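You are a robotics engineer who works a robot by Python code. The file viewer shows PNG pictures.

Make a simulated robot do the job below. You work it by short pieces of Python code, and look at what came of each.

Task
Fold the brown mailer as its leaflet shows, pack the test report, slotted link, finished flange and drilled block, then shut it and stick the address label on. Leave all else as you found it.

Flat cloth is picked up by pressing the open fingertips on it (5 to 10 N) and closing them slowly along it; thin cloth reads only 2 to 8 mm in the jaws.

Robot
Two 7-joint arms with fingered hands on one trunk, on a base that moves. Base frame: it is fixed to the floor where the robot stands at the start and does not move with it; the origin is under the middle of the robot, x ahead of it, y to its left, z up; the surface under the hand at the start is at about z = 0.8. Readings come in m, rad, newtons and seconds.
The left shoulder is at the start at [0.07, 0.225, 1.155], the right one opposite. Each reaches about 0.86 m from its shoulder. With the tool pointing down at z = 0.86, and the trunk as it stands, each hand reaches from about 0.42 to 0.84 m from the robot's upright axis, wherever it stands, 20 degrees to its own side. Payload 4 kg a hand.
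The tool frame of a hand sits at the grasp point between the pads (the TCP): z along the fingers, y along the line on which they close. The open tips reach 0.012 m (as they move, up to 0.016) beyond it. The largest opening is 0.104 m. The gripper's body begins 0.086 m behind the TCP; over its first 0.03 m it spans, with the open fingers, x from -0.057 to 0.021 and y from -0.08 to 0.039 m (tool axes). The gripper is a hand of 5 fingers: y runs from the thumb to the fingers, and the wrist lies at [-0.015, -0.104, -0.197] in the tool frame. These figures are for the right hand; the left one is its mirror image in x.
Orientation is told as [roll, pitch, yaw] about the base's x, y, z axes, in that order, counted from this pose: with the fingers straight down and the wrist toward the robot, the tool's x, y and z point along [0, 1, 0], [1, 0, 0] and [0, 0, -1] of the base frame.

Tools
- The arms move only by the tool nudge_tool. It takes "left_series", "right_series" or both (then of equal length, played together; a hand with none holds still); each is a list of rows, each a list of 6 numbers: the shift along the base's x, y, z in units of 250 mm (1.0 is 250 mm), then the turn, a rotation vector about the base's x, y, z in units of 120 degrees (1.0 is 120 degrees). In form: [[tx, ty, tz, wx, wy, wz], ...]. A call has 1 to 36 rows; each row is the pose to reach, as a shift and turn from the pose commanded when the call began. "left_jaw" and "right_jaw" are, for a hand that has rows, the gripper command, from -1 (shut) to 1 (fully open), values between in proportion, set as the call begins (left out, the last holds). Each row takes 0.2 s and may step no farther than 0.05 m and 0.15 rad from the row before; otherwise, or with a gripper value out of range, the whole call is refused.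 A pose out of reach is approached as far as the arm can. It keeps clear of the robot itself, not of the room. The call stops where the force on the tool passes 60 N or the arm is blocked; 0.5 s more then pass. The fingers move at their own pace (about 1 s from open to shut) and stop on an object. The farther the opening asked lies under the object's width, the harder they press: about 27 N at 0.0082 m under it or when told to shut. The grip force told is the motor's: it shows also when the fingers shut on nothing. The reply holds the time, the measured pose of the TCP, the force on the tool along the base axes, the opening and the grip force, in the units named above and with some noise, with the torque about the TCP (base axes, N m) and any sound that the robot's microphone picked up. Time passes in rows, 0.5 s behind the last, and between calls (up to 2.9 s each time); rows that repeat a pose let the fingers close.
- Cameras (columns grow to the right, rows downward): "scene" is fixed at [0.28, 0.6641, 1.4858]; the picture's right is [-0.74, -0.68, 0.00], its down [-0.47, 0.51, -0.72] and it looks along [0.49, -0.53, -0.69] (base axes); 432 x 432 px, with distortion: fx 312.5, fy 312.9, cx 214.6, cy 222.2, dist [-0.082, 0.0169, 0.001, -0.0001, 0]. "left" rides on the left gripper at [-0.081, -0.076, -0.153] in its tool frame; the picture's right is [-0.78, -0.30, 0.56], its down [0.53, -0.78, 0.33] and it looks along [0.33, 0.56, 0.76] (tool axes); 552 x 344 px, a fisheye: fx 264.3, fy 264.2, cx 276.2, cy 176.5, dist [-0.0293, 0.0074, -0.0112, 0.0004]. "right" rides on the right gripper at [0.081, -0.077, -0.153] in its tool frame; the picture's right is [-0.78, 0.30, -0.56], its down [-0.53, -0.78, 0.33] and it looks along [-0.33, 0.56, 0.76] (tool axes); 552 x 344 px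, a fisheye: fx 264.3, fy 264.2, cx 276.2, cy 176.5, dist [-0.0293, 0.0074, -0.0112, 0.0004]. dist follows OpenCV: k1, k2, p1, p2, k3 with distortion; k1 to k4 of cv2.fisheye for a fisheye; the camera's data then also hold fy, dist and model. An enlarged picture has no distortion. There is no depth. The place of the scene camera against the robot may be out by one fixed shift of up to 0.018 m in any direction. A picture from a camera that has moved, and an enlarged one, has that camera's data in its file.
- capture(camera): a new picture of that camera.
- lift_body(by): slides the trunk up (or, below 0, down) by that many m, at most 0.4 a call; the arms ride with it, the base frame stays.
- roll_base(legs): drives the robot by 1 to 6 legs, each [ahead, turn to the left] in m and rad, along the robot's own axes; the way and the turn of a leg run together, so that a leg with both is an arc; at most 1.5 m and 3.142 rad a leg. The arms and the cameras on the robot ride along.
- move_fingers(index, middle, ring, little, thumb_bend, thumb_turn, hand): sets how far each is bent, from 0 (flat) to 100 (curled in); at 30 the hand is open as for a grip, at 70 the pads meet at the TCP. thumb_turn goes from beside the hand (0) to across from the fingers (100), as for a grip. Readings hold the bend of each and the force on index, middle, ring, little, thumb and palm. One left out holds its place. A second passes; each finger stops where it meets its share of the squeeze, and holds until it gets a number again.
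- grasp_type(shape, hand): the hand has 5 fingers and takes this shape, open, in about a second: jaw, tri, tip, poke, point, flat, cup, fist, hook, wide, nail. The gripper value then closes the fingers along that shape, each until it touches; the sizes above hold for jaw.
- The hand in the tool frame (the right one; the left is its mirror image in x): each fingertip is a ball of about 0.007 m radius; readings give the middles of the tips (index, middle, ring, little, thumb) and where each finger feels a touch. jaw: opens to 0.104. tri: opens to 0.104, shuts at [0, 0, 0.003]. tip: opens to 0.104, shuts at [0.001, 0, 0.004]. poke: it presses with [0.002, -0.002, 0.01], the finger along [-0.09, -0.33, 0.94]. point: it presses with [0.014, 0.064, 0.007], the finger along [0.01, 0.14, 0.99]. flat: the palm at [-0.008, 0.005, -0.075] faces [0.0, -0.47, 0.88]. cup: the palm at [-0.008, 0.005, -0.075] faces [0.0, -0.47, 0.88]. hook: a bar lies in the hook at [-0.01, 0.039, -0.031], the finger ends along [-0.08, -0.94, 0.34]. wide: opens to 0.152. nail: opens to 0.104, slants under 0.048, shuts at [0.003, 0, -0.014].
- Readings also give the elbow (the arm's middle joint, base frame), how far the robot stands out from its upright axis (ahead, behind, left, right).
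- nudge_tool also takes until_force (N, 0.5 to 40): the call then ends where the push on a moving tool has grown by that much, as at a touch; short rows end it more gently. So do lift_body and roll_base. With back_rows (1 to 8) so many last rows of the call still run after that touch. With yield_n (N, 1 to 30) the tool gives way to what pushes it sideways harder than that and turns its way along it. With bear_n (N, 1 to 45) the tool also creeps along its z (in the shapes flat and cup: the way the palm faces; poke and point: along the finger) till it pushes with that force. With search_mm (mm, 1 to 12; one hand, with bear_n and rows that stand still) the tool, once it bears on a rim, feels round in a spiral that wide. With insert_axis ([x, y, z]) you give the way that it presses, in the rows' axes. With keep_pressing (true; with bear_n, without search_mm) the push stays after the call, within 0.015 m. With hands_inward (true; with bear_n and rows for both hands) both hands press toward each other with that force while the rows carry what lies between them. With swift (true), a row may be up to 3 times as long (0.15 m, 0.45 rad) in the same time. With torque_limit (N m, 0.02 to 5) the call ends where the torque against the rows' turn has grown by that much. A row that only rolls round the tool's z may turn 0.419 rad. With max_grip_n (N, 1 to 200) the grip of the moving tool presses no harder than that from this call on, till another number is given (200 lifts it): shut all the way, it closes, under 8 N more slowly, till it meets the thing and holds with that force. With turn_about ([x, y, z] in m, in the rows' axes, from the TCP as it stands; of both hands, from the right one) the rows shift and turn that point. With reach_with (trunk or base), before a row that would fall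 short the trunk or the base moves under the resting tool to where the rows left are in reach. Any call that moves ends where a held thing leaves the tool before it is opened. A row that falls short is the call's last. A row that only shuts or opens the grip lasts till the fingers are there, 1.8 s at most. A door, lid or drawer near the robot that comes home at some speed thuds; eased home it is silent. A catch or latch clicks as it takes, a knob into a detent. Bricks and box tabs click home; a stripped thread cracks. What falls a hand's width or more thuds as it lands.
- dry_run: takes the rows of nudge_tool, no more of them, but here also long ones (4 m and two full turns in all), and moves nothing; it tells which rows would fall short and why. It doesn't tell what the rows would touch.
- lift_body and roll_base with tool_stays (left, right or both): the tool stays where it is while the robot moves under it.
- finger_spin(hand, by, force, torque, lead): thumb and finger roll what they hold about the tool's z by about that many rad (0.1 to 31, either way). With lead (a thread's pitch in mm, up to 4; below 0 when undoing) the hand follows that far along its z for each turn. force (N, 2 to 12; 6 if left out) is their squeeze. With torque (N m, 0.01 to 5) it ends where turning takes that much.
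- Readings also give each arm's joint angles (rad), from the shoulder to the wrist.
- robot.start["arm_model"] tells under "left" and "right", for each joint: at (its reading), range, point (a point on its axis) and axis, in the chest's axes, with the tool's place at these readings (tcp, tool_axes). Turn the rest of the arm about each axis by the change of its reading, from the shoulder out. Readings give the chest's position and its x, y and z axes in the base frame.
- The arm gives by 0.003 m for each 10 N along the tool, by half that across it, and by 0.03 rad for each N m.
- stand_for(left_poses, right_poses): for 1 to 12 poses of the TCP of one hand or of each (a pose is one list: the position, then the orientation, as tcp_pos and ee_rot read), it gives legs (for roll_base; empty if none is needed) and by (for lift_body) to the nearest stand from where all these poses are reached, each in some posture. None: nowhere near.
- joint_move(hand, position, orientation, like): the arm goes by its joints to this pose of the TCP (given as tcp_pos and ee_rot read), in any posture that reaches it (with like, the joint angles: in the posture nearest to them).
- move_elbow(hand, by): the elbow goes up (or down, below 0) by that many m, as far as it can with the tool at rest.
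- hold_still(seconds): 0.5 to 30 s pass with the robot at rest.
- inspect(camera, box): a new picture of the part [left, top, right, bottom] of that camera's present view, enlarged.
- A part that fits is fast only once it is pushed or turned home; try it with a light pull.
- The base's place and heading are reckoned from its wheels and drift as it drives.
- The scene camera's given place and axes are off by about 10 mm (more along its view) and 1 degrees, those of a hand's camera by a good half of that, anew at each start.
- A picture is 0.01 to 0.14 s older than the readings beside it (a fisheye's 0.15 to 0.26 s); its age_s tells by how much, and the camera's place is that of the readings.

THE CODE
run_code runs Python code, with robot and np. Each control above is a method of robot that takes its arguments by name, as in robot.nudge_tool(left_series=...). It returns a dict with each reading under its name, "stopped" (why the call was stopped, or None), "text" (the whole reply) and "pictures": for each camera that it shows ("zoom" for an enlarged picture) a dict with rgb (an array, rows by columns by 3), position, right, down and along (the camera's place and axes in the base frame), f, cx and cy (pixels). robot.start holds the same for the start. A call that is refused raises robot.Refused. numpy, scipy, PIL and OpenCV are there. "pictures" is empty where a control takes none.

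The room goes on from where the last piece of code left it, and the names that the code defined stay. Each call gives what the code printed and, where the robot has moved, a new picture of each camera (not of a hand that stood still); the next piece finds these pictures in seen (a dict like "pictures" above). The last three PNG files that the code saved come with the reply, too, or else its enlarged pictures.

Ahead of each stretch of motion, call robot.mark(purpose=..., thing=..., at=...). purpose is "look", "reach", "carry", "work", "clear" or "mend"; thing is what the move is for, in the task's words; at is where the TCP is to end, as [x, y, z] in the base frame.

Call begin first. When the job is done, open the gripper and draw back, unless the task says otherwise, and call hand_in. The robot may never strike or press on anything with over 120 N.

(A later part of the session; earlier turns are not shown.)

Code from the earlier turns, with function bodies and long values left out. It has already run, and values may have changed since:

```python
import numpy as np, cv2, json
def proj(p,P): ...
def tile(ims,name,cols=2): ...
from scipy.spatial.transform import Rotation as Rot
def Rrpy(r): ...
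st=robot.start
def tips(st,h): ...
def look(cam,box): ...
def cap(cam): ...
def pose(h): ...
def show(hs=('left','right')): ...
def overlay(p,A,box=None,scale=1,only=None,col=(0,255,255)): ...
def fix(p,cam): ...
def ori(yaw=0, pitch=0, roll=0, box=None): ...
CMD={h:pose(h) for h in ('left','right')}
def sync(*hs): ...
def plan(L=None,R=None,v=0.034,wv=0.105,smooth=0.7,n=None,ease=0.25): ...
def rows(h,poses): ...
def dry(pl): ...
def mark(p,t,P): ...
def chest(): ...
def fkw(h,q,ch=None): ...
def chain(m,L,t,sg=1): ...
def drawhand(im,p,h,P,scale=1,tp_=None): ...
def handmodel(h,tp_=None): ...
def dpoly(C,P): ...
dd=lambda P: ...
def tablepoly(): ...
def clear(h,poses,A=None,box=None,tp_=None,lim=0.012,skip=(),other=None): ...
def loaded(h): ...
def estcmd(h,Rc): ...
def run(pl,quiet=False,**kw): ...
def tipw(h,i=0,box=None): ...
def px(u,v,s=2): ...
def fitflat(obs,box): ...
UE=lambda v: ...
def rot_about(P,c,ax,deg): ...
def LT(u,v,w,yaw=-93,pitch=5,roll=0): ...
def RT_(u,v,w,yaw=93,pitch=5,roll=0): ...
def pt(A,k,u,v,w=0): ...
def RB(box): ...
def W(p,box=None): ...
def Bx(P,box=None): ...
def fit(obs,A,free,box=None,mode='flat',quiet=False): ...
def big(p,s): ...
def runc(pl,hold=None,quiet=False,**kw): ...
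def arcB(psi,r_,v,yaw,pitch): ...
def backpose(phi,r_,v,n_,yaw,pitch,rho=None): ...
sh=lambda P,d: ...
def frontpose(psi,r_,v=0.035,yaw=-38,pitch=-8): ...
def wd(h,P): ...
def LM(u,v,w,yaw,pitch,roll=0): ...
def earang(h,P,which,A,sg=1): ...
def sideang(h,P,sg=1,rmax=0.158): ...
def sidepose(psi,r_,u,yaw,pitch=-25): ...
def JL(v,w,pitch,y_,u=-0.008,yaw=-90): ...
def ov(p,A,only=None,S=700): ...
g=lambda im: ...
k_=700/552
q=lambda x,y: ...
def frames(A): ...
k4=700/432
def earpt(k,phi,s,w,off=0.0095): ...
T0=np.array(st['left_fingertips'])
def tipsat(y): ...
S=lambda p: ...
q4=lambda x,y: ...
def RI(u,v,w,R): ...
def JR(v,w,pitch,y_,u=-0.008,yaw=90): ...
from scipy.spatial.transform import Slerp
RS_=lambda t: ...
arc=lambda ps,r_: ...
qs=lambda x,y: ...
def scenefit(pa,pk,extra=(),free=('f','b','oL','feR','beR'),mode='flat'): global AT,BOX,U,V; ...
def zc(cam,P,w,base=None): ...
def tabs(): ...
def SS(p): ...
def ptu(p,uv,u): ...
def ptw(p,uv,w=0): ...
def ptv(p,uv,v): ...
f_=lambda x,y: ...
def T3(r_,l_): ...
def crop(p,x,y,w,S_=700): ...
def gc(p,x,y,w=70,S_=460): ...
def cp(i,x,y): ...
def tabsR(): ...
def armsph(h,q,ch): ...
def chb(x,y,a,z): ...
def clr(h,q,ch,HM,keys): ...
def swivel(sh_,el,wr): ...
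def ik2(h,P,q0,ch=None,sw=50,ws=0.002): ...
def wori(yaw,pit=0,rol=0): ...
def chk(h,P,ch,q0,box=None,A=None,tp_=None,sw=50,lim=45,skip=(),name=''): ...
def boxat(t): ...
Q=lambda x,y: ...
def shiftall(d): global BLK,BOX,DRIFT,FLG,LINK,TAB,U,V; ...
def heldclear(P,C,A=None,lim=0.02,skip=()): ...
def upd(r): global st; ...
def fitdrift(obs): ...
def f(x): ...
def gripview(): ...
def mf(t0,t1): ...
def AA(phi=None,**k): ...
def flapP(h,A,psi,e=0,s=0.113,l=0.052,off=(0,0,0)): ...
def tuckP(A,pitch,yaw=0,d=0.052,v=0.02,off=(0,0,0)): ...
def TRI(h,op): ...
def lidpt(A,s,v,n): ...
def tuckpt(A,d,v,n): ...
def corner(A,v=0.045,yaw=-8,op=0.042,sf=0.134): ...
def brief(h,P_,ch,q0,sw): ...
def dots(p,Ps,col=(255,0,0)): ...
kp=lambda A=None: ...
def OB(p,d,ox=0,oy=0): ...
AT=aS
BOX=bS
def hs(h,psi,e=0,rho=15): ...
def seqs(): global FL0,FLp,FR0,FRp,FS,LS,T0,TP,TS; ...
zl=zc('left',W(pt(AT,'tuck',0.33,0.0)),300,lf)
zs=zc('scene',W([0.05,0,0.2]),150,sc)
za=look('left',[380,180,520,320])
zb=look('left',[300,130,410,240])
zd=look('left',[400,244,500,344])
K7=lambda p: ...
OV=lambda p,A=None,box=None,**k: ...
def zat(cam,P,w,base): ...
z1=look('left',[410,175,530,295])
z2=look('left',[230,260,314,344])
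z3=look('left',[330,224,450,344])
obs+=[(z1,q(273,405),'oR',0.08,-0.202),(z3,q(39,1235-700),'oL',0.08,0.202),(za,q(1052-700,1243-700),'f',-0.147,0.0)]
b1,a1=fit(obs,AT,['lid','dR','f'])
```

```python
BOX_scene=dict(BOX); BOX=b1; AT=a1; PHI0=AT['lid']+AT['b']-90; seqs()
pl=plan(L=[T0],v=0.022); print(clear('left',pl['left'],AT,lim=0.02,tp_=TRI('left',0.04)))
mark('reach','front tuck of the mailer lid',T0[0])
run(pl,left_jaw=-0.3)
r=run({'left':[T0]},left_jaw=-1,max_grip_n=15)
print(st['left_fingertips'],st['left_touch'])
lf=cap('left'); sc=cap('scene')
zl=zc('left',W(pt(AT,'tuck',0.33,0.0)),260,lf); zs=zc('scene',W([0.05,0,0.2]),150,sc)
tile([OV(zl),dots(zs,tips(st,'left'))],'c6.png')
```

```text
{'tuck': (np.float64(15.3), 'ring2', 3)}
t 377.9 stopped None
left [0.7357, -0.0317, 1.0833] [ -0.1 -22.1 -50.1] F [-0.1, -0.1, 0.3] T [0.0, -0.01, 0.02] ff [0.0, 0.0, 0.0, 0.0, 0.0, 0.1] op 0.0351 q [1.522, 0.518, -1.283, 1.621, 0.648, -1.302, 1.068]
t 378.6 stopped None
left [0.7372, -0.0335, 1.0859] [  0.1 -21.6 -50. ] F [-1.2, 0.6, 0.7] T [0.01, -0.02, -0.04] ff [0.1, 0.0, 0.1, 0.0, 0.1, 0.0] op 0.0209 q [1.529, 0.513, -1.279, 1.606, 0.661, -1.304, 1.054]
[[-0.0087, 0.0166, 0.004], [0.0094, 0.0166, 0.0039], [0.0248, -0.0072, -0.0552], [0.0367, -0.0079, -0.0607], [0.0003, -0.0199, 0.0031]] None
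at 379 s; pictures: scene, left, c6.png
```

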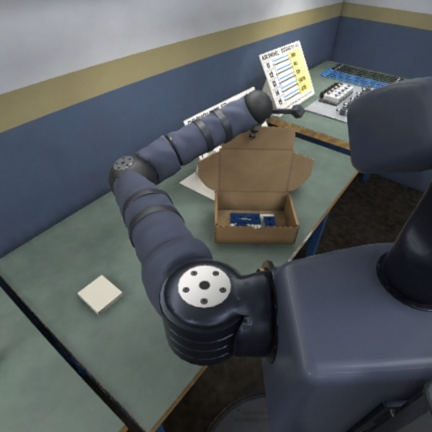

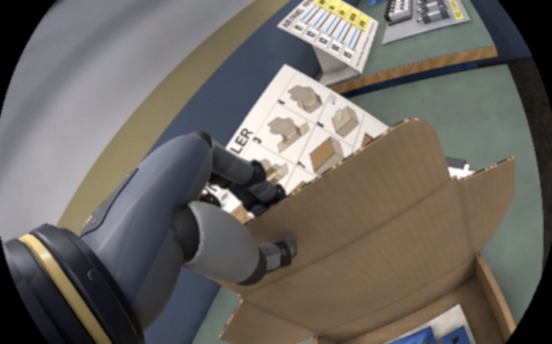

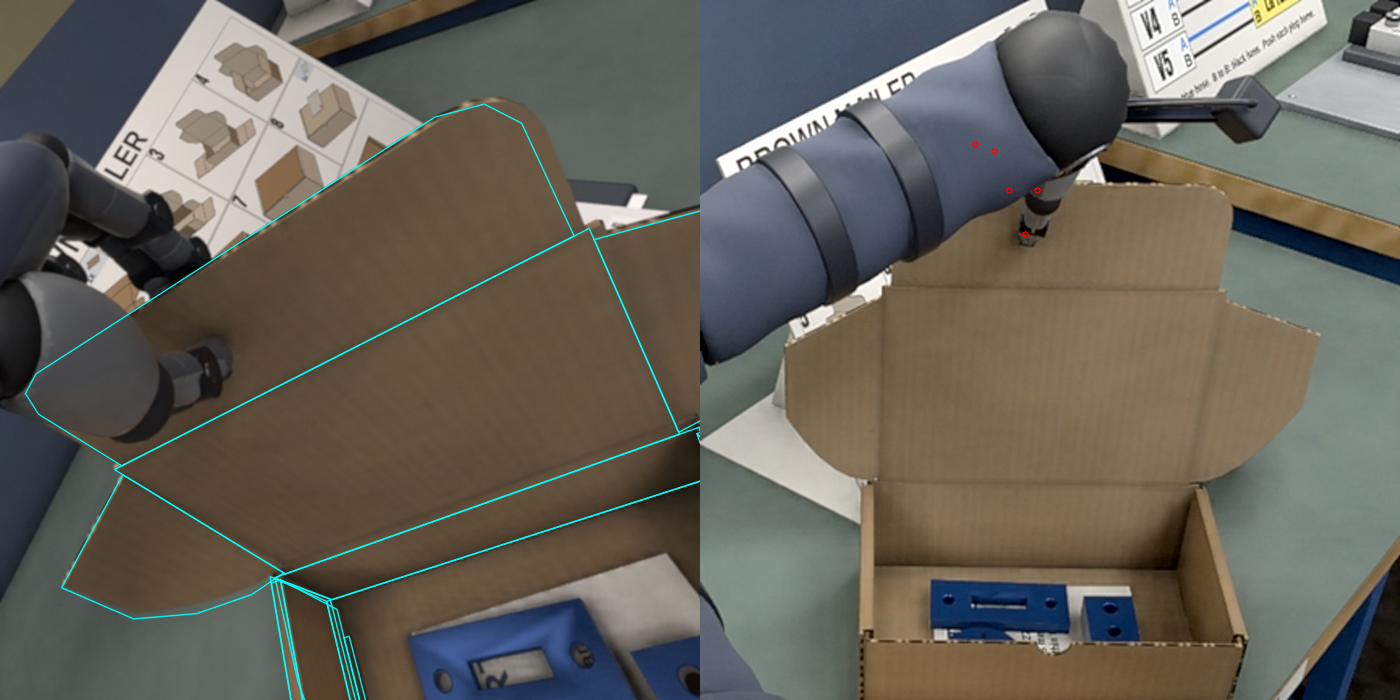

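```python
r=robot.capture(camera='left'); print(r.keys()); print(r['text'][:1500])
lf=fix(r['pictures']['left'],'left'); zl=zc('left',tips(st,'left')[4],120,lf); tile([SS(zl)],'c7.png',1)
```

```text
dict_keys(['stopped', 'text', 'taken', 'pictures'])
taken
at 379 s; pictures: c7.png
```

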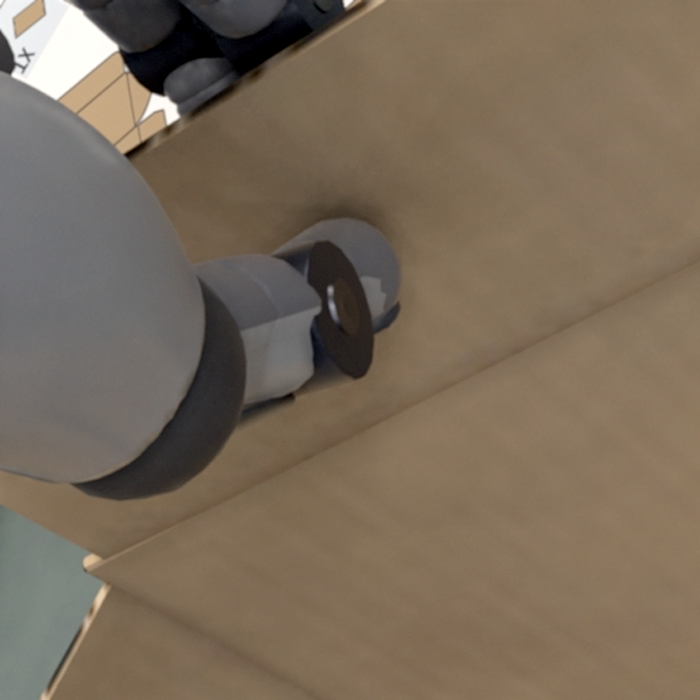

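```python
upd(robot.hold_still(seconds=0.5)); show(['left']); print(st['left_fingertips'],st['left_touch']); print(st['text'][:1200])
```

```text
t 379.6 stopped None
left [0.7368, -0.0335, 1.0854] [ -0.1 -21.4 -50. ] F [-0.5, -0.4, 0.1] T [0.05, 0.08, 0.04] ff [6.3, 3.2, 0.0, 0.0, 10.0, 0.1] op 0.0025 q [1.529, 0.511, -1.279, 1.606, 0.663, -1.304, 1.056]
[[-0.0089, 0.0034, 0.004], [0.0092, 0.0034, 0.0021], [0.0248, -0.0067, -0.0577], [0.0358, -0.008, -0.0634], [0.0006, -0.0103, 0.0023]] [[-0.0089, -0.0009, 0.002], [0.0095, -0.0013, 0.0002], None, None, [0.0001, -0.0062, 0.0037]]
time: 379.6
left_tcp_pos: [0.7368, -0.0335, 1.0854]
left_ee_rot: [-0.001, -0.374, -0.873]
left_ft_force: [-0.5, -0.4, 0.1]
left_mean force: [-0.31, 0.02, -0.1]
left_ft_torque: [0.05, 0.08, 0.04]
left_opening: 0.0025
left_gripper_force: 14.3
left_shape: tri
left_bend: [71.0, 71.0, 96.0, 98.0, 67.0, 100.0]
left_finger forces: [6.3, 3.2, 0.0, 0.0, 10.0, 0.1]
left_fingertips: [[-0.0089, 0.0034, 0.004], [0.0092, 0.0034, 0.0021], [0.0248, -0.0067, -0.0577], [0.0358, -0.008, -0.0634], [0.0006, -0.0103, 0.0023]]
left_touch: [[-0.0089, -0.0009, 0.002], [0.0095, -0.0013, 0.0002], -, -, [0.0001, -0.0062, 0.0037]]
left_joint angles: [1.529, 0.511, -1.279, 1.606, 0.663, -1.304, 1.056]
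left_elbow: [0.7287, 0.3941, 1.1484]
right_tcp_pos: [0.0253, -0.0045, 0.9708]
right_ee_rot: [0.003, -0.081, -0.19]
right_ft_force: [0.1, 0.1, 0.1]
right_mean force: [-0.24, 0.24, -0.13]
right_ft_torque: [-0.04, 0.02, 0.0]
right_opening: 0.0584
right_gripper_force: 0.1
right_shape: jaw
right_bend: [48.0, 48.0, 48.0, 48.0, 48.0, 100.0]
right_finger forces: [0.0, 0.0, 0.0, 0.1, 0.0, 0.0]
right_fingertips: [[0.0063, 0.0357, 0.0045], [-0.0109, 0.0359, 0.0034], [-0.0278, 0.0363, 0.0001], [-0.0418, 0.0393, -0.0121], [0.0
at 380 s; pictures: scene, left
```

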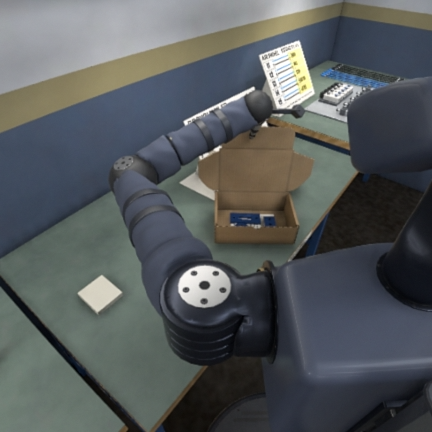

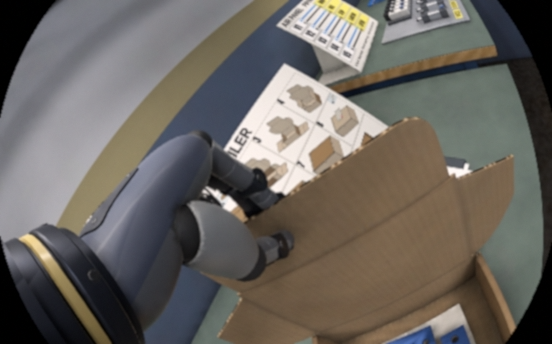

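```python
P_,R_=pose('left'); pc=P_+R_@np.array([0,-0.0035,0.003]); loc=np.linalg.inv(frames(AT)['tuck'])@np.r_[Bx(pc),1]; print(loc,Bx(CMD['left'][0])-Bx(P_))
d0=0.05
TS=[tuckP(AA(PHI0,tuck=100*t),-22-58*t,d=d0,off=(0,-0.0035*min(1,3*t),0)) for t in np.linspace(0,1,9)[1:]]
pl=plan(L=TS,v=0.014,wv=0.075,smooth=0.4); print(len(pl['left']))
mark('work','front tuck of the mailer lid',TS[-1][0])
r=run(pl)
print(st['left_fingertips'],st['left_touch'])
lf=cap('left'); sc=cap('scene'); A_=AA(PHI0,tuck=100)
zl=zc('left',W(pt(A_,'tuck',0.33,-0.03)),300,lf); zs=zc('scene',W([0.05,0,0.2]),150,sc); rt=cap('right'); zr=zc('right',W([0.05,0,0.2]),160,rt)
tile([OV(zl,A_),OV(zs,A_),SS(zl),OV(zr,A_)],'c8.png')
```

```text
[0.36029568 0.01904184 0.00299415 1.        ] [-0.00038297  0.00095864  0.00010446]
14
left off by [-0.0014  0.0017  0.0048] 0.009
t 383.0 stopped None
left [0.6999, 0.0118, 1.0371] [ -0.7 -80.5 -49.4] F [-0.9, 1.9, 6.2] T [-0.1, -0.01, -0.01] ff [12.7, 5.8, 0.0, 0.0, 12.7, 0.0] op 0.0 q [1.056, 0.63, -1.543, 1.852, -1.019, -1.335, 1.871]
[[-0.0094, 0.0034, 0.0043], [0.0099, 0.004, 0.0022], [0.0241, -0.0047, -0.0651], [0.0368, -0.0063, -0.0703], [0.0004, -0.0098, 0.0019]] [[-0.0107, -0.0019, 0.0041], [0.0096, -0.001, 0.0036], None, None, [0.0001, -0.0044, 0.0022]]
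at 383 s; pictures: scene, left, c8.png
```

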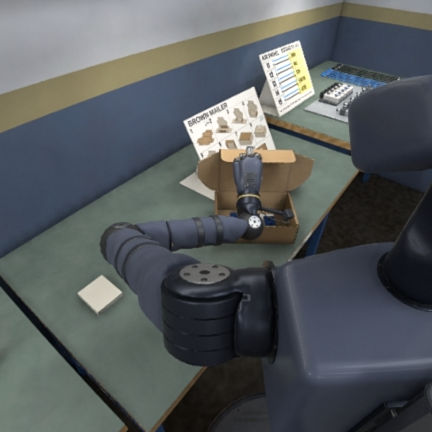

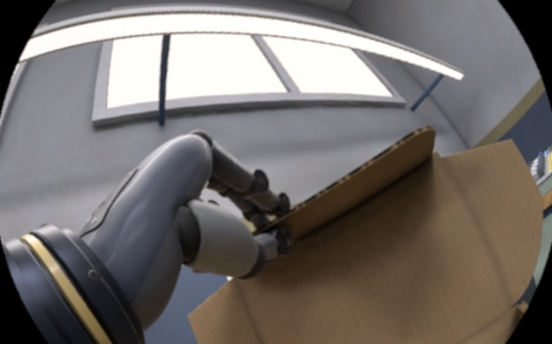

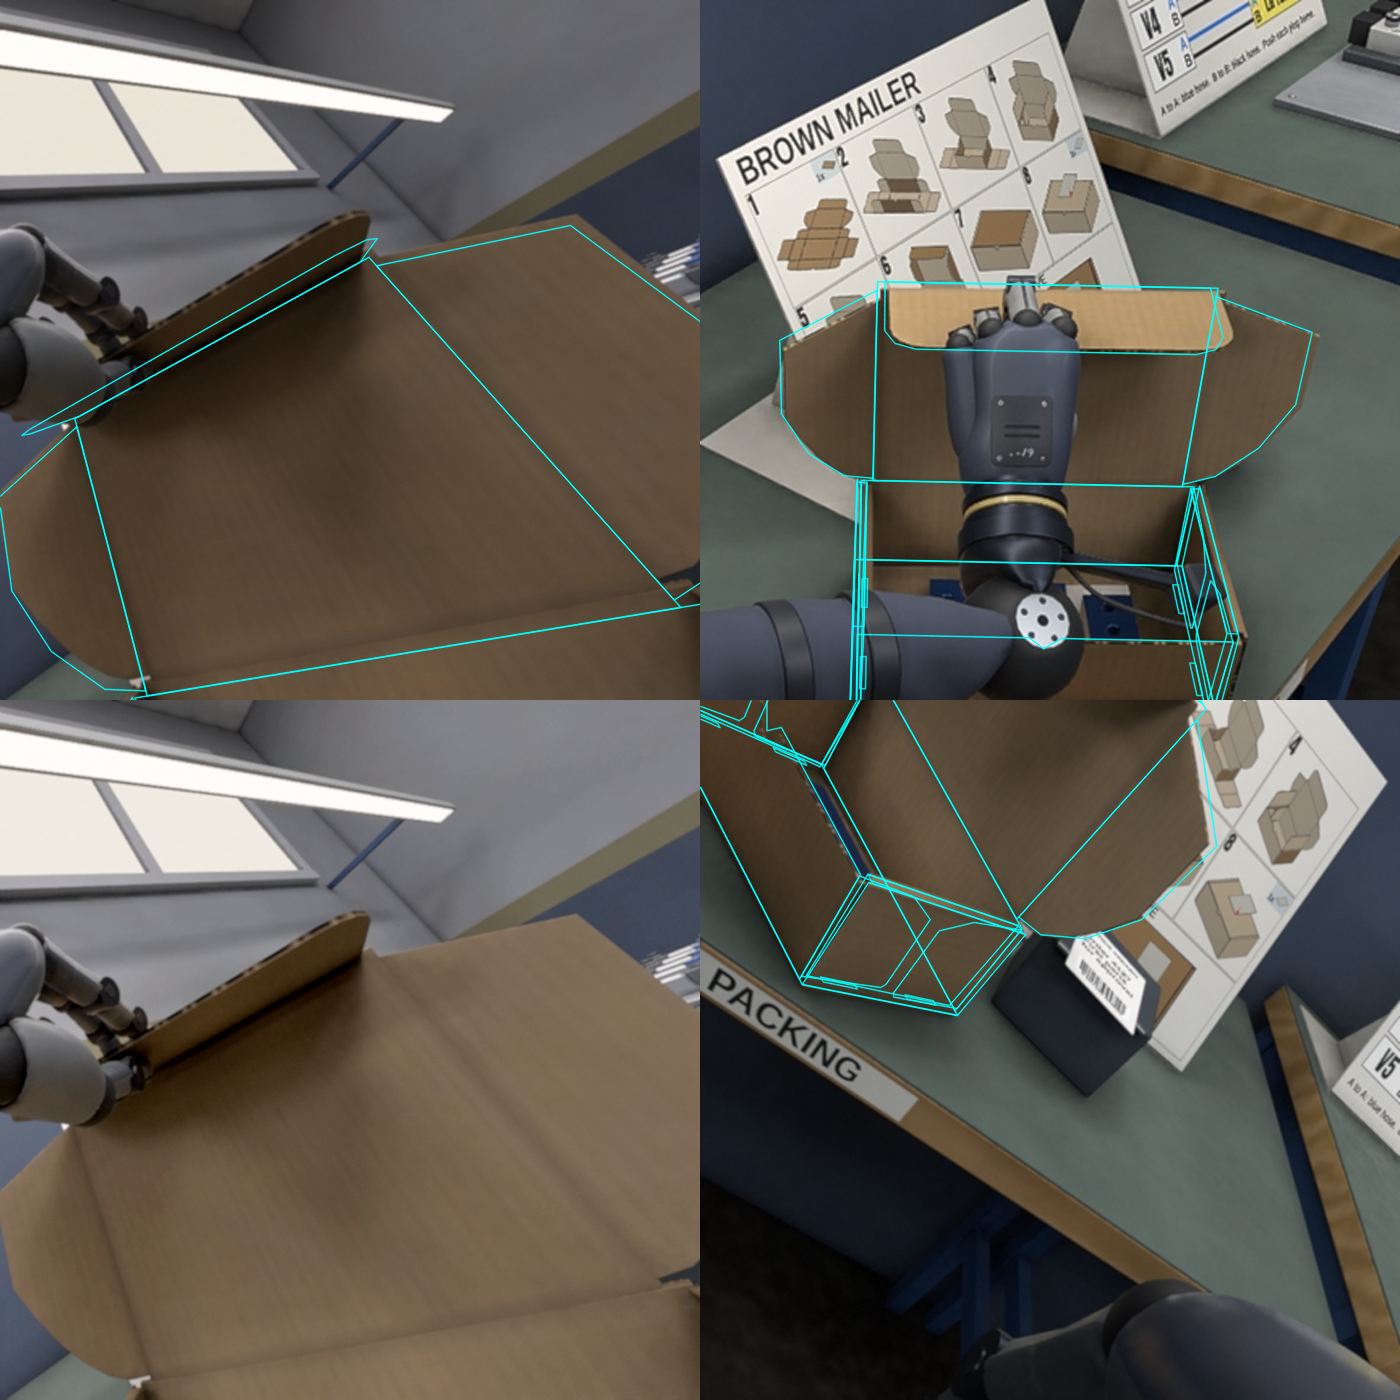

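```python
ob=OB(zl,{'TR':(372,951),'dR':(577,915),'TL':(66,1125)},0,700)+[(zl,q(352,911-700),'tuck',0.3835,-0.088),(zl,q(362,960-700),'tuck',0.3115,-0.1075),(zl,q(147,1378-700),'lid',0.157,0.1125),(zl,q(660,1277-700),'lid',0.157,-0.1125)]
b2,a2=fit(ob,A_,['lid','dR','tuck'],mode='none')
b2,a2=fit(ob,A_,['lid','dR','tuck'],mode='full')
P_,R_=pose('left'); pc=P_+R_@np.array([0,-0.003,0.003]); print(Bx(pc),pt(AT,'lid',0.3115,0.02))
e=Bx(pc)-pt(AT,'lid',0.3115,0.02); print(np.degrees(np.arctan2(-e[0],e[2]))-PHI0,np.hypot(e[0],e[2]))
```

```text
res mm [ 1.1  1.4  4.  11.   2.6  6.4  7.7]
{'b': 91.1, 'lid': -2.0, 'dL': 22.1, 'beL': 90.0, 'f': 86.7, 'feL': 90.0, 'oL': 91.0, 'iL': 180.0, 'feR': 90.0, 'beR': 90.0, 'oR': 90.0, 'iR': 180.0, 'dR': -1.6, 'tuck': 90.6} shift [0. 0. 0.] turn 0.0 [0. 0.]
res mm [0.7 0.8 4.9 4.4 2.4 7.2 1.3]
{'b': 91.1, 'lid': -3.3, 'dL': 22.1, 'beL': 90.0, 'f': 86.7, 'feL': 90.0, 'oL': 91.0, 'iL': 180.0, 'feR': 90.0, 'beR': 90.0, 'oR': 90.0, 'iR': 180.0, 'dR': 8.4, 'tuck': 86.5} shift [ 0.0121 -0.011  -0.0034] turn 4.6 [-0.2 -2.9]
[0.03996927 0.01995438 0.23204606] [0.09236399 0.02       0.23086125]
93.85577143820416 0.05240811621166071
at 383 s; pictures: none, as the robot has not moved
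```

```python
TE=tuckP(AA(PHI0,tuck=110),-86,d=0.05,off=(0,-0.0035,0)); print(Bx(TE[0]),Bx(CMD['left'][0]))
A62=AA(PHI0,tuck=60)
def sl(Pa,Pb,t): return Slerp([0,1],Rot.from_matrix([Pa[1],Pb[1]]))(t).as_matrix()
w1=(W([0.028,0.02,0.25]),ori(0,-76)); w2=(W([-0.02,0.045,0.262]),sl(w1,FLp,0.15)); w3=(W([-0.025,0.16,0.225]),sl(w1,FLp,0.65)); w4=(W([0.015,0.225,0.197]),sl(w1,FLp,0.97))
c0=CMD['left']; CMD['left']=TE
plr=plan(L=[w1,w2,w3,w4,FLp],v=0.03); CMD['left']=c0
print(len(plr['left']))
for i,P in enumerate(plr['left']): print(i,Bx(P[0]).round(3),clear('left',[P],A62,lim=0.03,tp_=TRI('left',0.045)))
dry({'left':[TE]+plr['left']+[FL0]+[f[0] for f in FS[1::2]]+[LS[-1][0]]})
```

```text
[0.04078639 0.02       0.22178341] [0.03970387 0.02       0.23068951]
17
0 [0.035 0.02  0.234] {'tuck': (np.float64(-6.6), 'middle3', 0)}
1 [0.025 0.023 0.246] {'tuck': (np.float64(-4.9), 'middle3', 0)}
2 [0.009 0.03  0.254] {'tuck': (np.float64(7.9), 'middle3', 0)}
3 [-0.009  0.041  0.258] {'tuck': (np.float64(24.6), 'middle3', 0)}
4 [-0.019  0.056  0.258] {}
5 [-0.021  0.073  0.253] {}
6 [-0.022  0.091  0.247] {}
7 [-0.023  0.109  0.242] {}
8 [-0.024  0.127  0.236] {}
9 [-0.024  0.145  0.23 ] {}
10 [-0.022  0.162  0.224] {}
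11 [-0.014  0.177  0.217] {}
12 [-0.005  0.192  0.211] {}
13 [0.003 0.206 0.205] {}
14 [0.014 0.216 0.2  ] {}
15 [0.028 0.217 0.196] {}
16 [0.047 0.212 0.193] {'dL': (np.float64(29.9), 'thumb3', 0)}
DRY every row is in reach
left fingertips at the last pose, as now bent (base frame): [[0.721, 0.118, 0.945], [0.725, 0.125, 0.926], [0.7, 0.188, 0.92], [0.698, 0.196, 0.909], [0.711, 0.119, 0.932]]
at 383 s; pictures: scene
```

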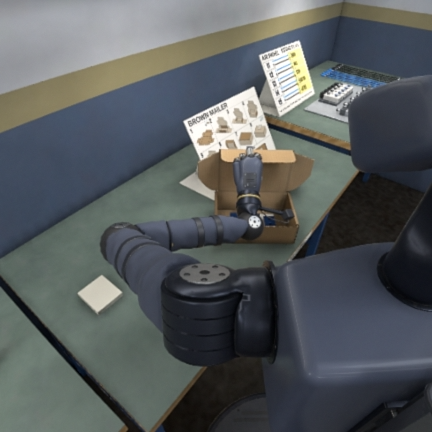

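```python
mark('work','front tuck of the mailer lid',TE[0])
r=run(plan(L=[TE],n=3))
P_,R_=pose('left'); e=Bx(P_+R_@np.array([0,-0.003,0.003]))-pt(AT,'lid',0.3115,0.02); print('tuck',np.degrees(np.arctan2(-e[0],e[2]))-PHI0,np.hypot(e[0],e[2]))
w0=(W([0.039,0.02,0.24]),ori(0,-80))
pa=plan(L=[w0],n=3); c0=CMD['left']; CMD['left']=w0
pb=plan(L=[(W([0.028,0.02,0.256]),ori(0,-76)),w2,w3,w4,FLp],v=0.03); CMD['left']=c0
mark('reach','left dust flap of the mailer lid',FL0[0])
r=runc({'left':pa['left']+pb['left']},left_jaw=-0.13)
lf=cap('left'); sc=cap('scene'); A_=AA(PHI0,tuck=60)
zl=zc('left',W(pt(A_,'lid',0.25,0.05)),330,lf); zs=zc('scene',W([0.05,0,0.2]),150,sc)
tile([OV(zl,A_),OV(zs,A_),SS(zl),SS(zs)],'c9.png')
```

```text
left off by [-0.0013  0.0021  0.006 ] 0.011
t 383.9 stopped None
left [0.7007, 0.0114, 1.0294] [ -7.1 -86.3 -43.1] F [0.6, 0.8, 5.5] T [-0.08, 0.0, 0.0] ff [12.9, 5.9, 0.0, 0.1, 13.1, 0.1] op 0.0 q [1.037, 0.599, -1.583, 1.759, -1.159, -1.386, 1.972]
tuck 102.1034456970064 0.051616003927197965
t 388.4 stopped None
left [0.8536, 0.1274, 0.9956] [-89.8 -15.   -8.2] F [-0.2, -0.2, 0.5] T [-0.02, 0.0, 0.0] ff [0.0, 0.0, 0.0, 0.0, 0.0, 0.1] op 0.0454 q [0.241, 0.745, -0.25, 1.688, -0.883, -0.028, 3.023]
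right [0.0252, -0.0041, 0.9711] [  0.2  -4.6 -10.9] F [0.1, 0.2, 0.6] T [0.01, -0.03, -0.03] ff [0.0, 0.0, 0.1, 0.0, 0.0, 0.0] op 0.0584 q [1.122, 2.548, -1.484, 2.358, -0.665, 0.826, 1.861]
at 388 s; pictures: scene, left, c9.png
```

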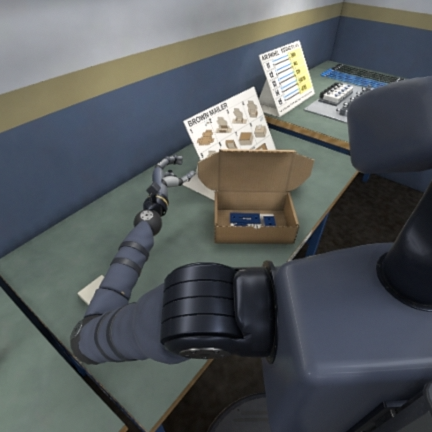

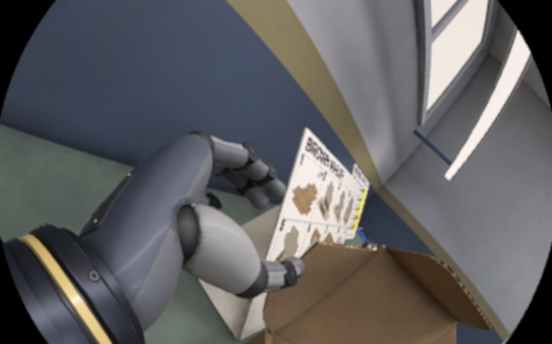

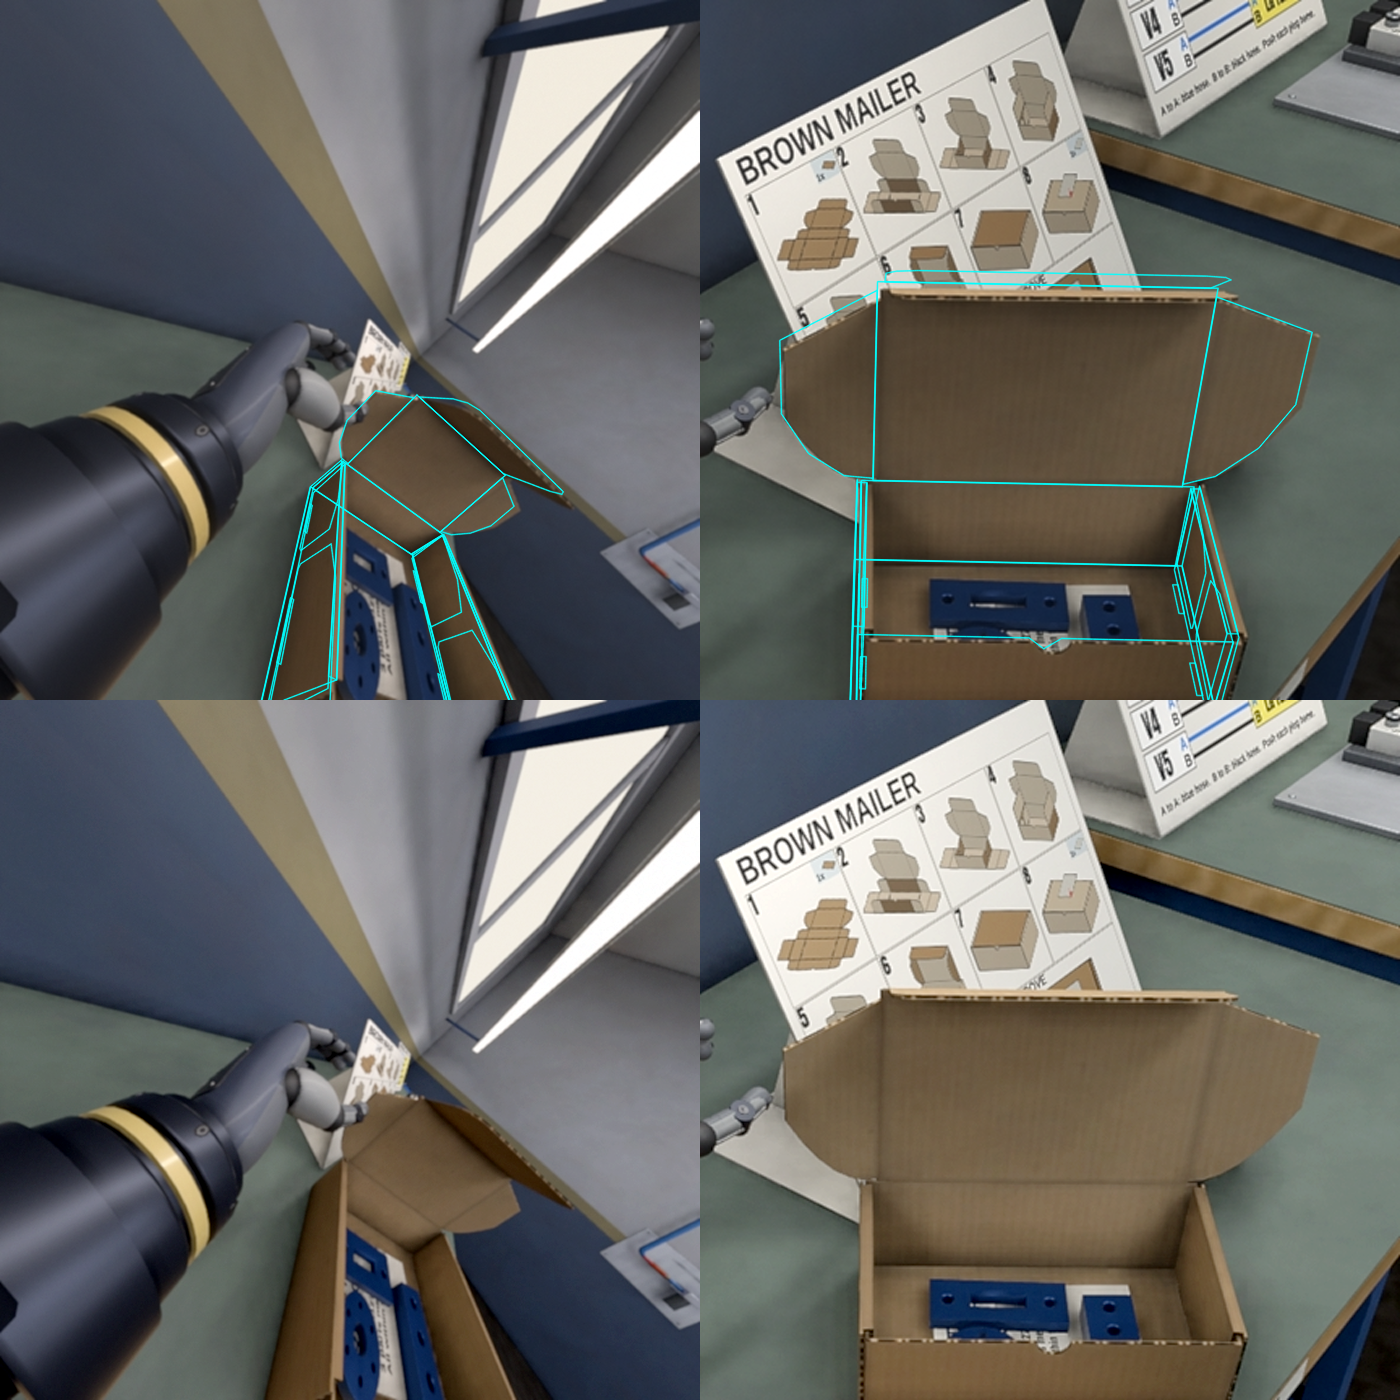

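```python
z5=look('left',[250,200,394,344]); z6=look('left',[370,200,514,344])
tile([SS(z5),SS(z6),OV(z5,AA(PHI0,tuck=68)),OV(z6,AA(PHI0,tuck=68))],'c10.png')
ch=chest()
Lp=(np.array([0.645,-0.198,0.875]),wori(-13,-72)); Lq=(W([-0.045,0,0.1]),ori(0,-62)); Lu=(np.array([0.63,-0.15,0.96]),wori(-25,-72)); Lb=(np.array([0.58,-0.183,0.88]),wori(-13,-72))
back=sh(LS[-1][1],W([-0.06,-0.08,0.01])-BOX['c'])
for q0,sw in (([0.68,0.65,-0.89,1.59,1.95,0.24,0.28],60),([0.46,0.41,-0.47,1.59,-0.8,-0.1,2.7],35)):
    qq=np.array(q0); print(q0,sw)
    for nm,P in [('F3',FS[3][1]),('F7',FS[-1][1]),('L',LS[-1][1]),('back',back),('Lb',Lb),('Lp',Lp),('Lu',Lu),('Lq',Lq)]:
        qq=chk('right',P,ch,qq,sw=sw,tp_=TRI('right',0.02),name=nm,lim=40)
```

```text
[0.68, 0.65, -0.89, 1.59, 1.95, 0.24, 0.28] 60
F3 err 0.0 0.0 d 0.423 sw -60 el [ 0.09 -0.03  0.94] [ 0.7   0.57 -1.11  1.83  2.3   0.96 -0.2 ] {}
F7 err 0.0 0.0 d 0.454 sw -60 el [ 0.19 -0.01  0.95] [ 0.85  0.28 -1.35  1.69  2.3   1.59 -0.28] {}
L err 0.0 0.0 d 0.418 sw -60 el [ 0.17 -0.    0.93] [ 0.78  0.32 -1.49  1.85  2.34  1.77 -0.33] {}
back err 0.0 0.0 d 0.335 sw -60 el [ 0.08 -0.02  0.93] [ 0.66  0.58 -1.48  2.17  2.23  1.8  -0.37] {}
Lb err 0.0 0.0 d 0.56 sw -60 el [ 0.09 -0.02  0.93] [ 0.64  0.52 -0.91  1.15  0.53  0.6   0.31] {}
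Lp err 0.0 0.0 d 0.607 sw -60 el [ 0.18 -0.02  0.95] [ 0.82  0.32 -1.02  0.79  0.52  0.7   0.37] {'stand': (12, 'index3'), 'label': (8, 'middle3'), 'table': (20, 'wrist')}
Lu err 0.0 0.0 d 0.506 sw -60 el [ 0.12 -0.03  0.95] [ 0.76  0.5  -1.05  1.45  1.63  0.51 -0.8 ] {}
Lq err 0.0 0.0 d 0.468 sw -60 el [0.23 0.03 0.93] [ 0.82  0.1  -1.59  1.63  2.23  1.59 -1.53] {}
[0.46, 0.41, -0.47, 1.59, -0.8, -0.1, 2.7] 35
F3 err 0.0 0.0 d 0.423 sw -35 el [0.09 0.05 0.87] [ 0.4   0.37 -0.69  1.83 -0.88 -0.69  2.63] {}
F7 err 0.0 0.0 d 0.454 sw -35 el [0.18 0.06 0.88] [ 0.56  0.16 -0.98  1.69 -1.1  -1.31  2.67] {}
L err 0.0 0.0 d 0.418 sw -35 el [0.14 0.07 0.87] [ 0.44  0.23 -1.12  1.85 -1.06 -1.48  2.59] {}
back err 0.0 0.0 d 0.335 sw -35 el [0.04 0.07 0.86] [ 0.25  0.47 -1.04  2.17 -1.11 -1.46  2.56] {}
Lb err 0.005 0.06 d 0.546 sw -95 el [ 0.1  -0.07  1.01] [ 1.01  0.64 -1.64  1.23 -1.73 -0.84  2.97] {}
Lp err 0.011 0.11 d 0.581 sw -93 el [ 0.17 -0.06  1.  ] [ 1.05  0.44 -1.65  1.   -1.68 -0.8   2.97] {'stand': (17, 'index3'), 'standside': (37, 'index3'), 'label': (5, 'thumb3'), 'table': (29, 'cam')}
Lu err 0.0 0.0 d 0.506 sw -35 el [0.13 0.03 0.89] [ 0.53  0.31 -0.62  1.45 -1.97 -0.22  2.48] {}
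Lq err 0.0 0.0 d 0.468 sw -35 el [0.19 0.1  0.87] [ 0.51  0.06 -1.26  1.63 -1.18 -1.31  1.45] {}
at 388 s; pictures: c10.png
```

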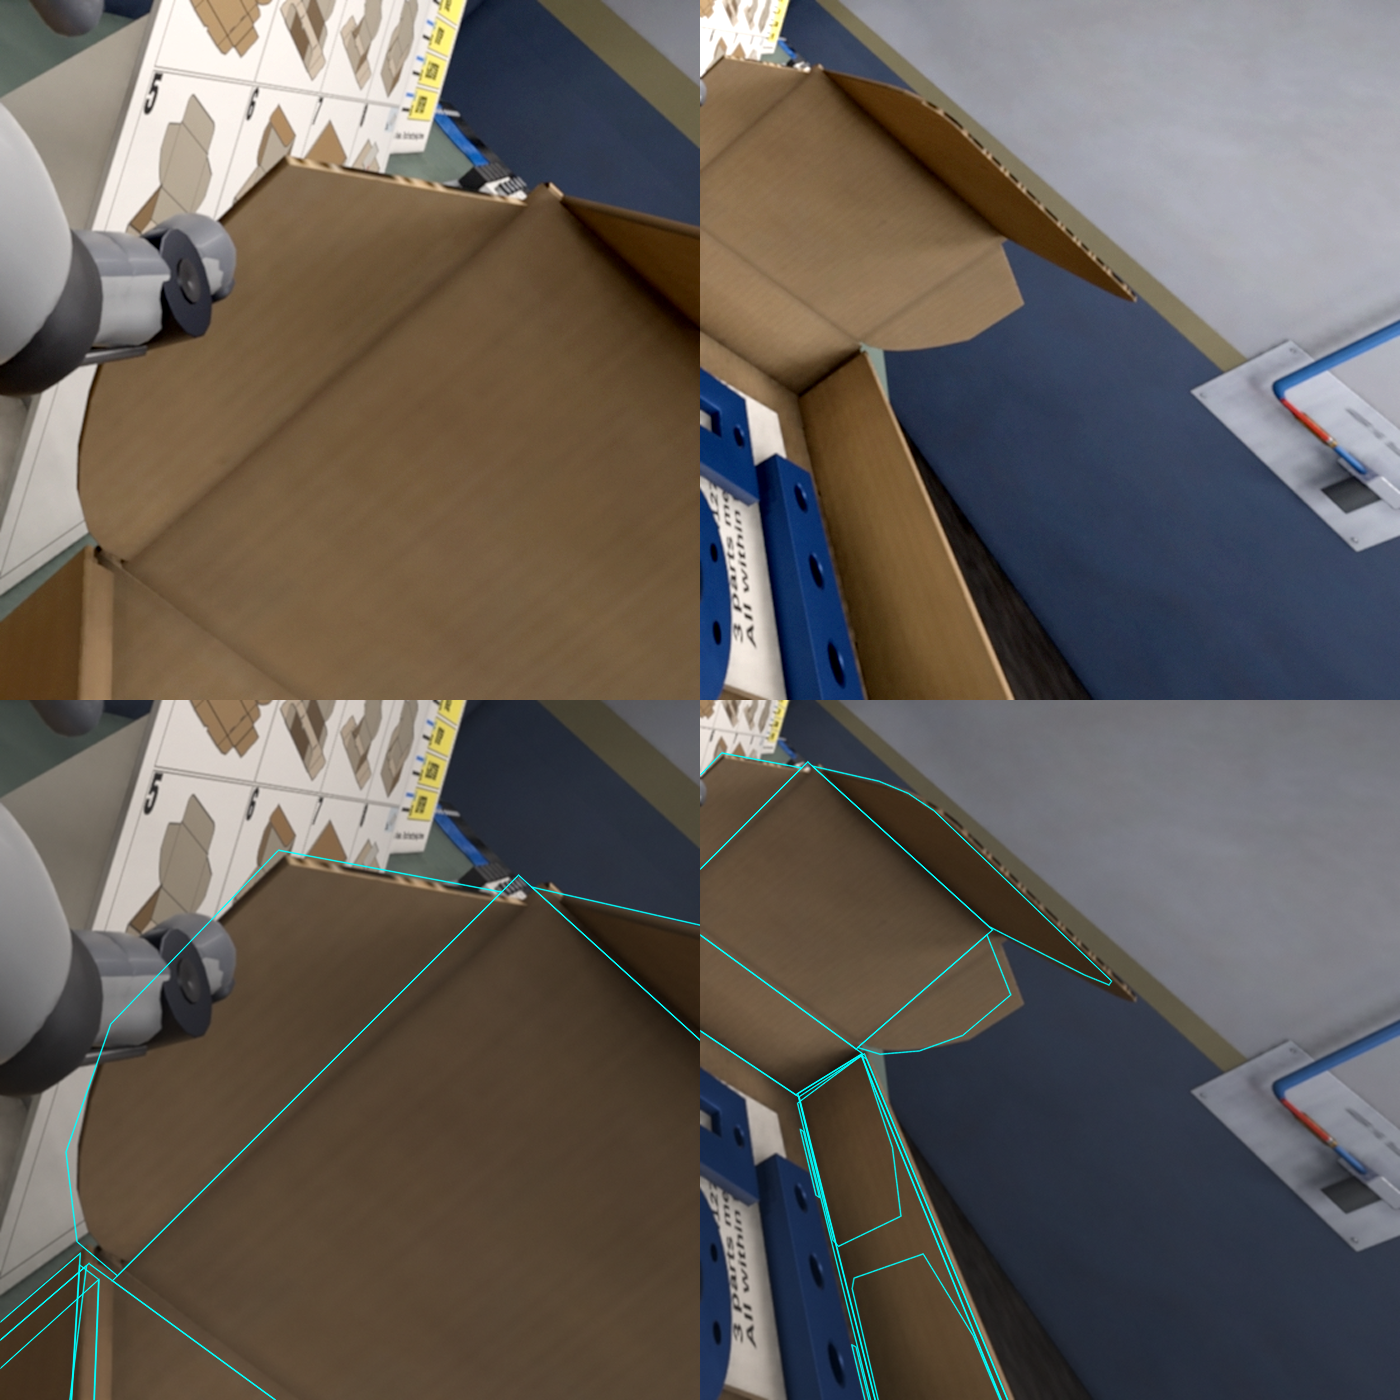

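```python
AT=AA(PHI0,tuck=68)
FRp=flapP('right',AT,26,l=0.122); FR0=flapP('right',AT,26)
q1,s_=brief('right',FRp,ch,[0.62,0.75,-0.8,1.56,1.5,0.17,0.75],65); print(q1.round(2),s_)
q0=np.array(st['right_joint angles']); Ps=[fkw('right',q0+(q1-q0)*t,ch)[:2] for t in np.linspace(0,1,31)]
print(clear('right',Ps,AT,lim=0.07,tp_=TRI('right',0.104)))
def rpy(R):
    M=R@Rrpy([0,0,0]).T; e=Rot.from_matrix(M).as_euler('xyz'); assert np.allclose(Rrpy(e),R,atol=1e-6); return [float(a) for a in e]
print(rpy(FRp[1]),FRp[0])
mark('reach','right dust flap of the mailer lid',FR0[0])
upd(robot.grasp_type(shape='tri',hand='right'))
upd(robot.joint_move(hand='right',position=[float(a) for a in FRp[0]],orientation=rpy(FRp[1]),like=[float(a) for a in q1])); show(); print(st['text'][-300:])
print(pose('right')[0]-FRp[0]); CMD['right']=FRp if np.linalg.norm(pose('right')[0]-FRp[0])<0.004 else pose('right')
rt=cap('right'); z7=zc('right',W(pt(AT,'lid',0.23,-0.09)),200,rt); z8=zc('right',W([0,0,0.1]),300,rt)
tile([S(rt),SS(z7),OV(z7),OV(z8)],'c11.png')
```

```text
[ 0.66  0.76 -0.85  1.55  1.47  0.2   0.85] 0.000/0.00 d0.48 sw-65 ez0.97 q[0.76, 1.47, 0.2, 0.85]
{'dR': (np.float64(49.3), 'thumb3', 30)}
[1.5707963267948968, -0.26179938779914935, -1.325172358073779] [ 0.53595608 -0.19346711  0.99095439]
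Traceback (most recent call last):
  File "code247", line 11, in <module>
    upd(robot.joint_move(hand='right',position=[float(a) for a in FRp[0]],orientation=rpy(FRp[1]),like=[float(a) for a in q1])); show(); print(st['text'][-300:])
        ~~~~~~~~~~~~~~~~^^^^^^^^^^^^^^^^^^^^^^^^^^^^^^^^^^^^^^^^^^^^^^^^^^^^^^^^^^^^^^^^^^^^^^^^^^^^^^^^^^^^^^^^^^^^^^^^^^^^^^
Refused: it found no way there; nothing moved
at 389 s; pictures: scene, right
```

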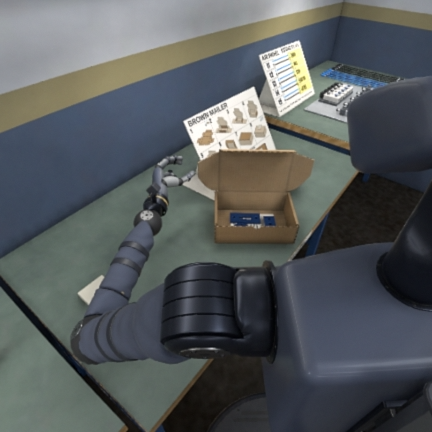

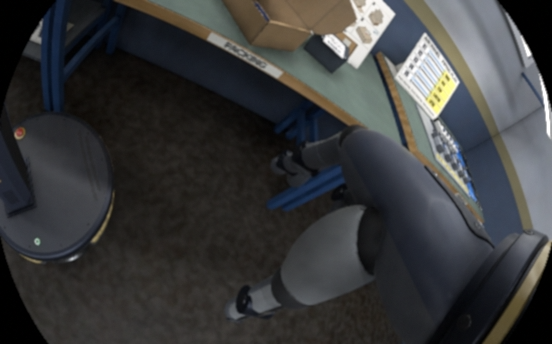

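```python
sync('right'); P0=CMD['right']
tail=[FR0]+[f[1] for f in FS[1::2]]+[LS[-1][1]]
def tryp(vias,name):
    pl=plan(R=vias+[FRp],v=0.045,wv=0.13); r=robot.dry_run(right_series=rows('right',pl['right'][-29:]+tail)); print(name,len(pl['right']),r['text'].split('\n')[0][:330]); return pl
tryp([],'direct')
for nm,pos,t in (('a',[-0.2,-0.45,0.17],0.1),('b',[-0.2,-0.45,0.17],0.8),('c',[-0.3,-0.5,0.25],0.9),('d',[-0.1,-0.38,0.2],0.2),('e',[-0.35,-0.5,0.2],1.0),('f',[-0.2,-0.42,0.3],0.6),('g',[-0.25,-0.5,0.05],0.7)):
    tryp([(W(pos),sl(P0,FRp,t))],nm)
```

```text
direct 14 every row is in reach
a 17 every row is in reach
b 19 every row is in reach
c 23 every row is in reach
d 18 right hand would fall short: row 22 (row 22: the arm would meet the robot's body; short by 0.015 m and 0.122 rad; another posture of the arm reaches the last pose; with reach_with the robot looks for a place from which the rows are in reach)
e 25 every row is in reach
f 16 every row is in reach
g 20 every row is in reach
at 389 s; pictures: scene
```

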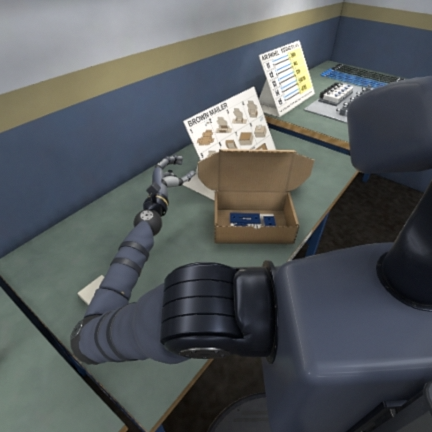

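```python
tail=[FR0]+[f[1] for f in FS[1::2]]+[LS[-1][1],back,Lb,Lp,Lu,Lq]
def tryp(vias,name,v=0.04,wv=0.11):
    pl=plan(R=vias+[FRp],v=v,wv=wv); r=robot.dry_run(right_series=rows('right',pl['right'][-25:]+tail)); print(name,len(pl['right']),r['text'].split('\n')[0][:400],clear('right',pl['right'],AT,lim=0.05,tp_=TRI('right',0.05))); return pl
pl0=tryp([],'direct')
pls={}
for nm,pos,t in (('a',[-0.12,-0.39,0.19],0.5),('b',[-0.12,-0.39,0.19],0.7),('c',[-0.12,-0.39,0.25],0.6),('d',[-0.05,-0.36,0.21],0.8)):
    pls[nm]=tryp([(W(pos),sl(P0,FRp,t))],nm)
```

```text
direct 16 every row is in reach {'dR': (np.float64(40.4), 'thumb3', 15)}
a 16 every row is in reach {'dR': (np.float64(40.4), 'thumb3', 15)}
b 18 every row is in reach {'dR': (np.float64(40.4), 'thumb3', 17)}
c 16 every row is in reach {'dR': (np.float64(40.4), 'thumb3', 15)}
d 18 every row is in reach {'dR': (np.float64(40.4), 'thumb3', 17)}
at 389 s; pictures: scene
```

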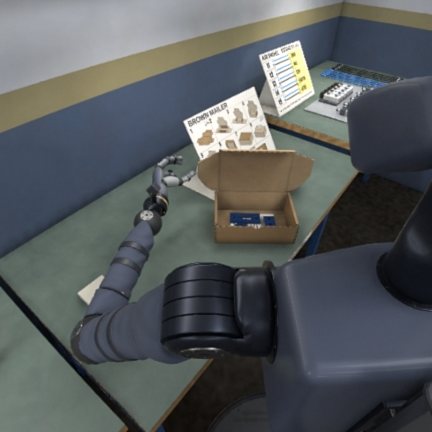

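```python
mark('reach','right dust flap of the mailer lid',FR0[0])
run(pls['a'],right_jaw=-0.13); print(st['right_elbow'],st['left_elbow'])
rt=cap('right'); z7=zc('right',W(pt(AT,'lid',0.23,-0.09)),200,rt); z8=zc('right',W([0,0,0.1]),300,rt)
tile([S(rt),SS(z7),OV(z7),OV(z8)],'c11.png')
```

```text
right off by [ 0.0003  0.0005 -0.0038] 0.004
t 393.0 stopped None
right [0.5363, -0.193, 0.9872] [ 90.2 -15.  -76.1] F [-0.8, 0.0, 0.1] T [0.02, 0.02, -0.01] ff [0.0, 0.1, 0.0, 0.0, 0.1, 0.0] op 0.0457 q [0.668, 0.768, -0.874, 1.55, 1.491, 0.218, 0.836]
[0.0274, -0.0451, 0.9674] [0.6372, 0.6081, 0.9216]
at 393 s; pictures: scene, right, c11.png
```

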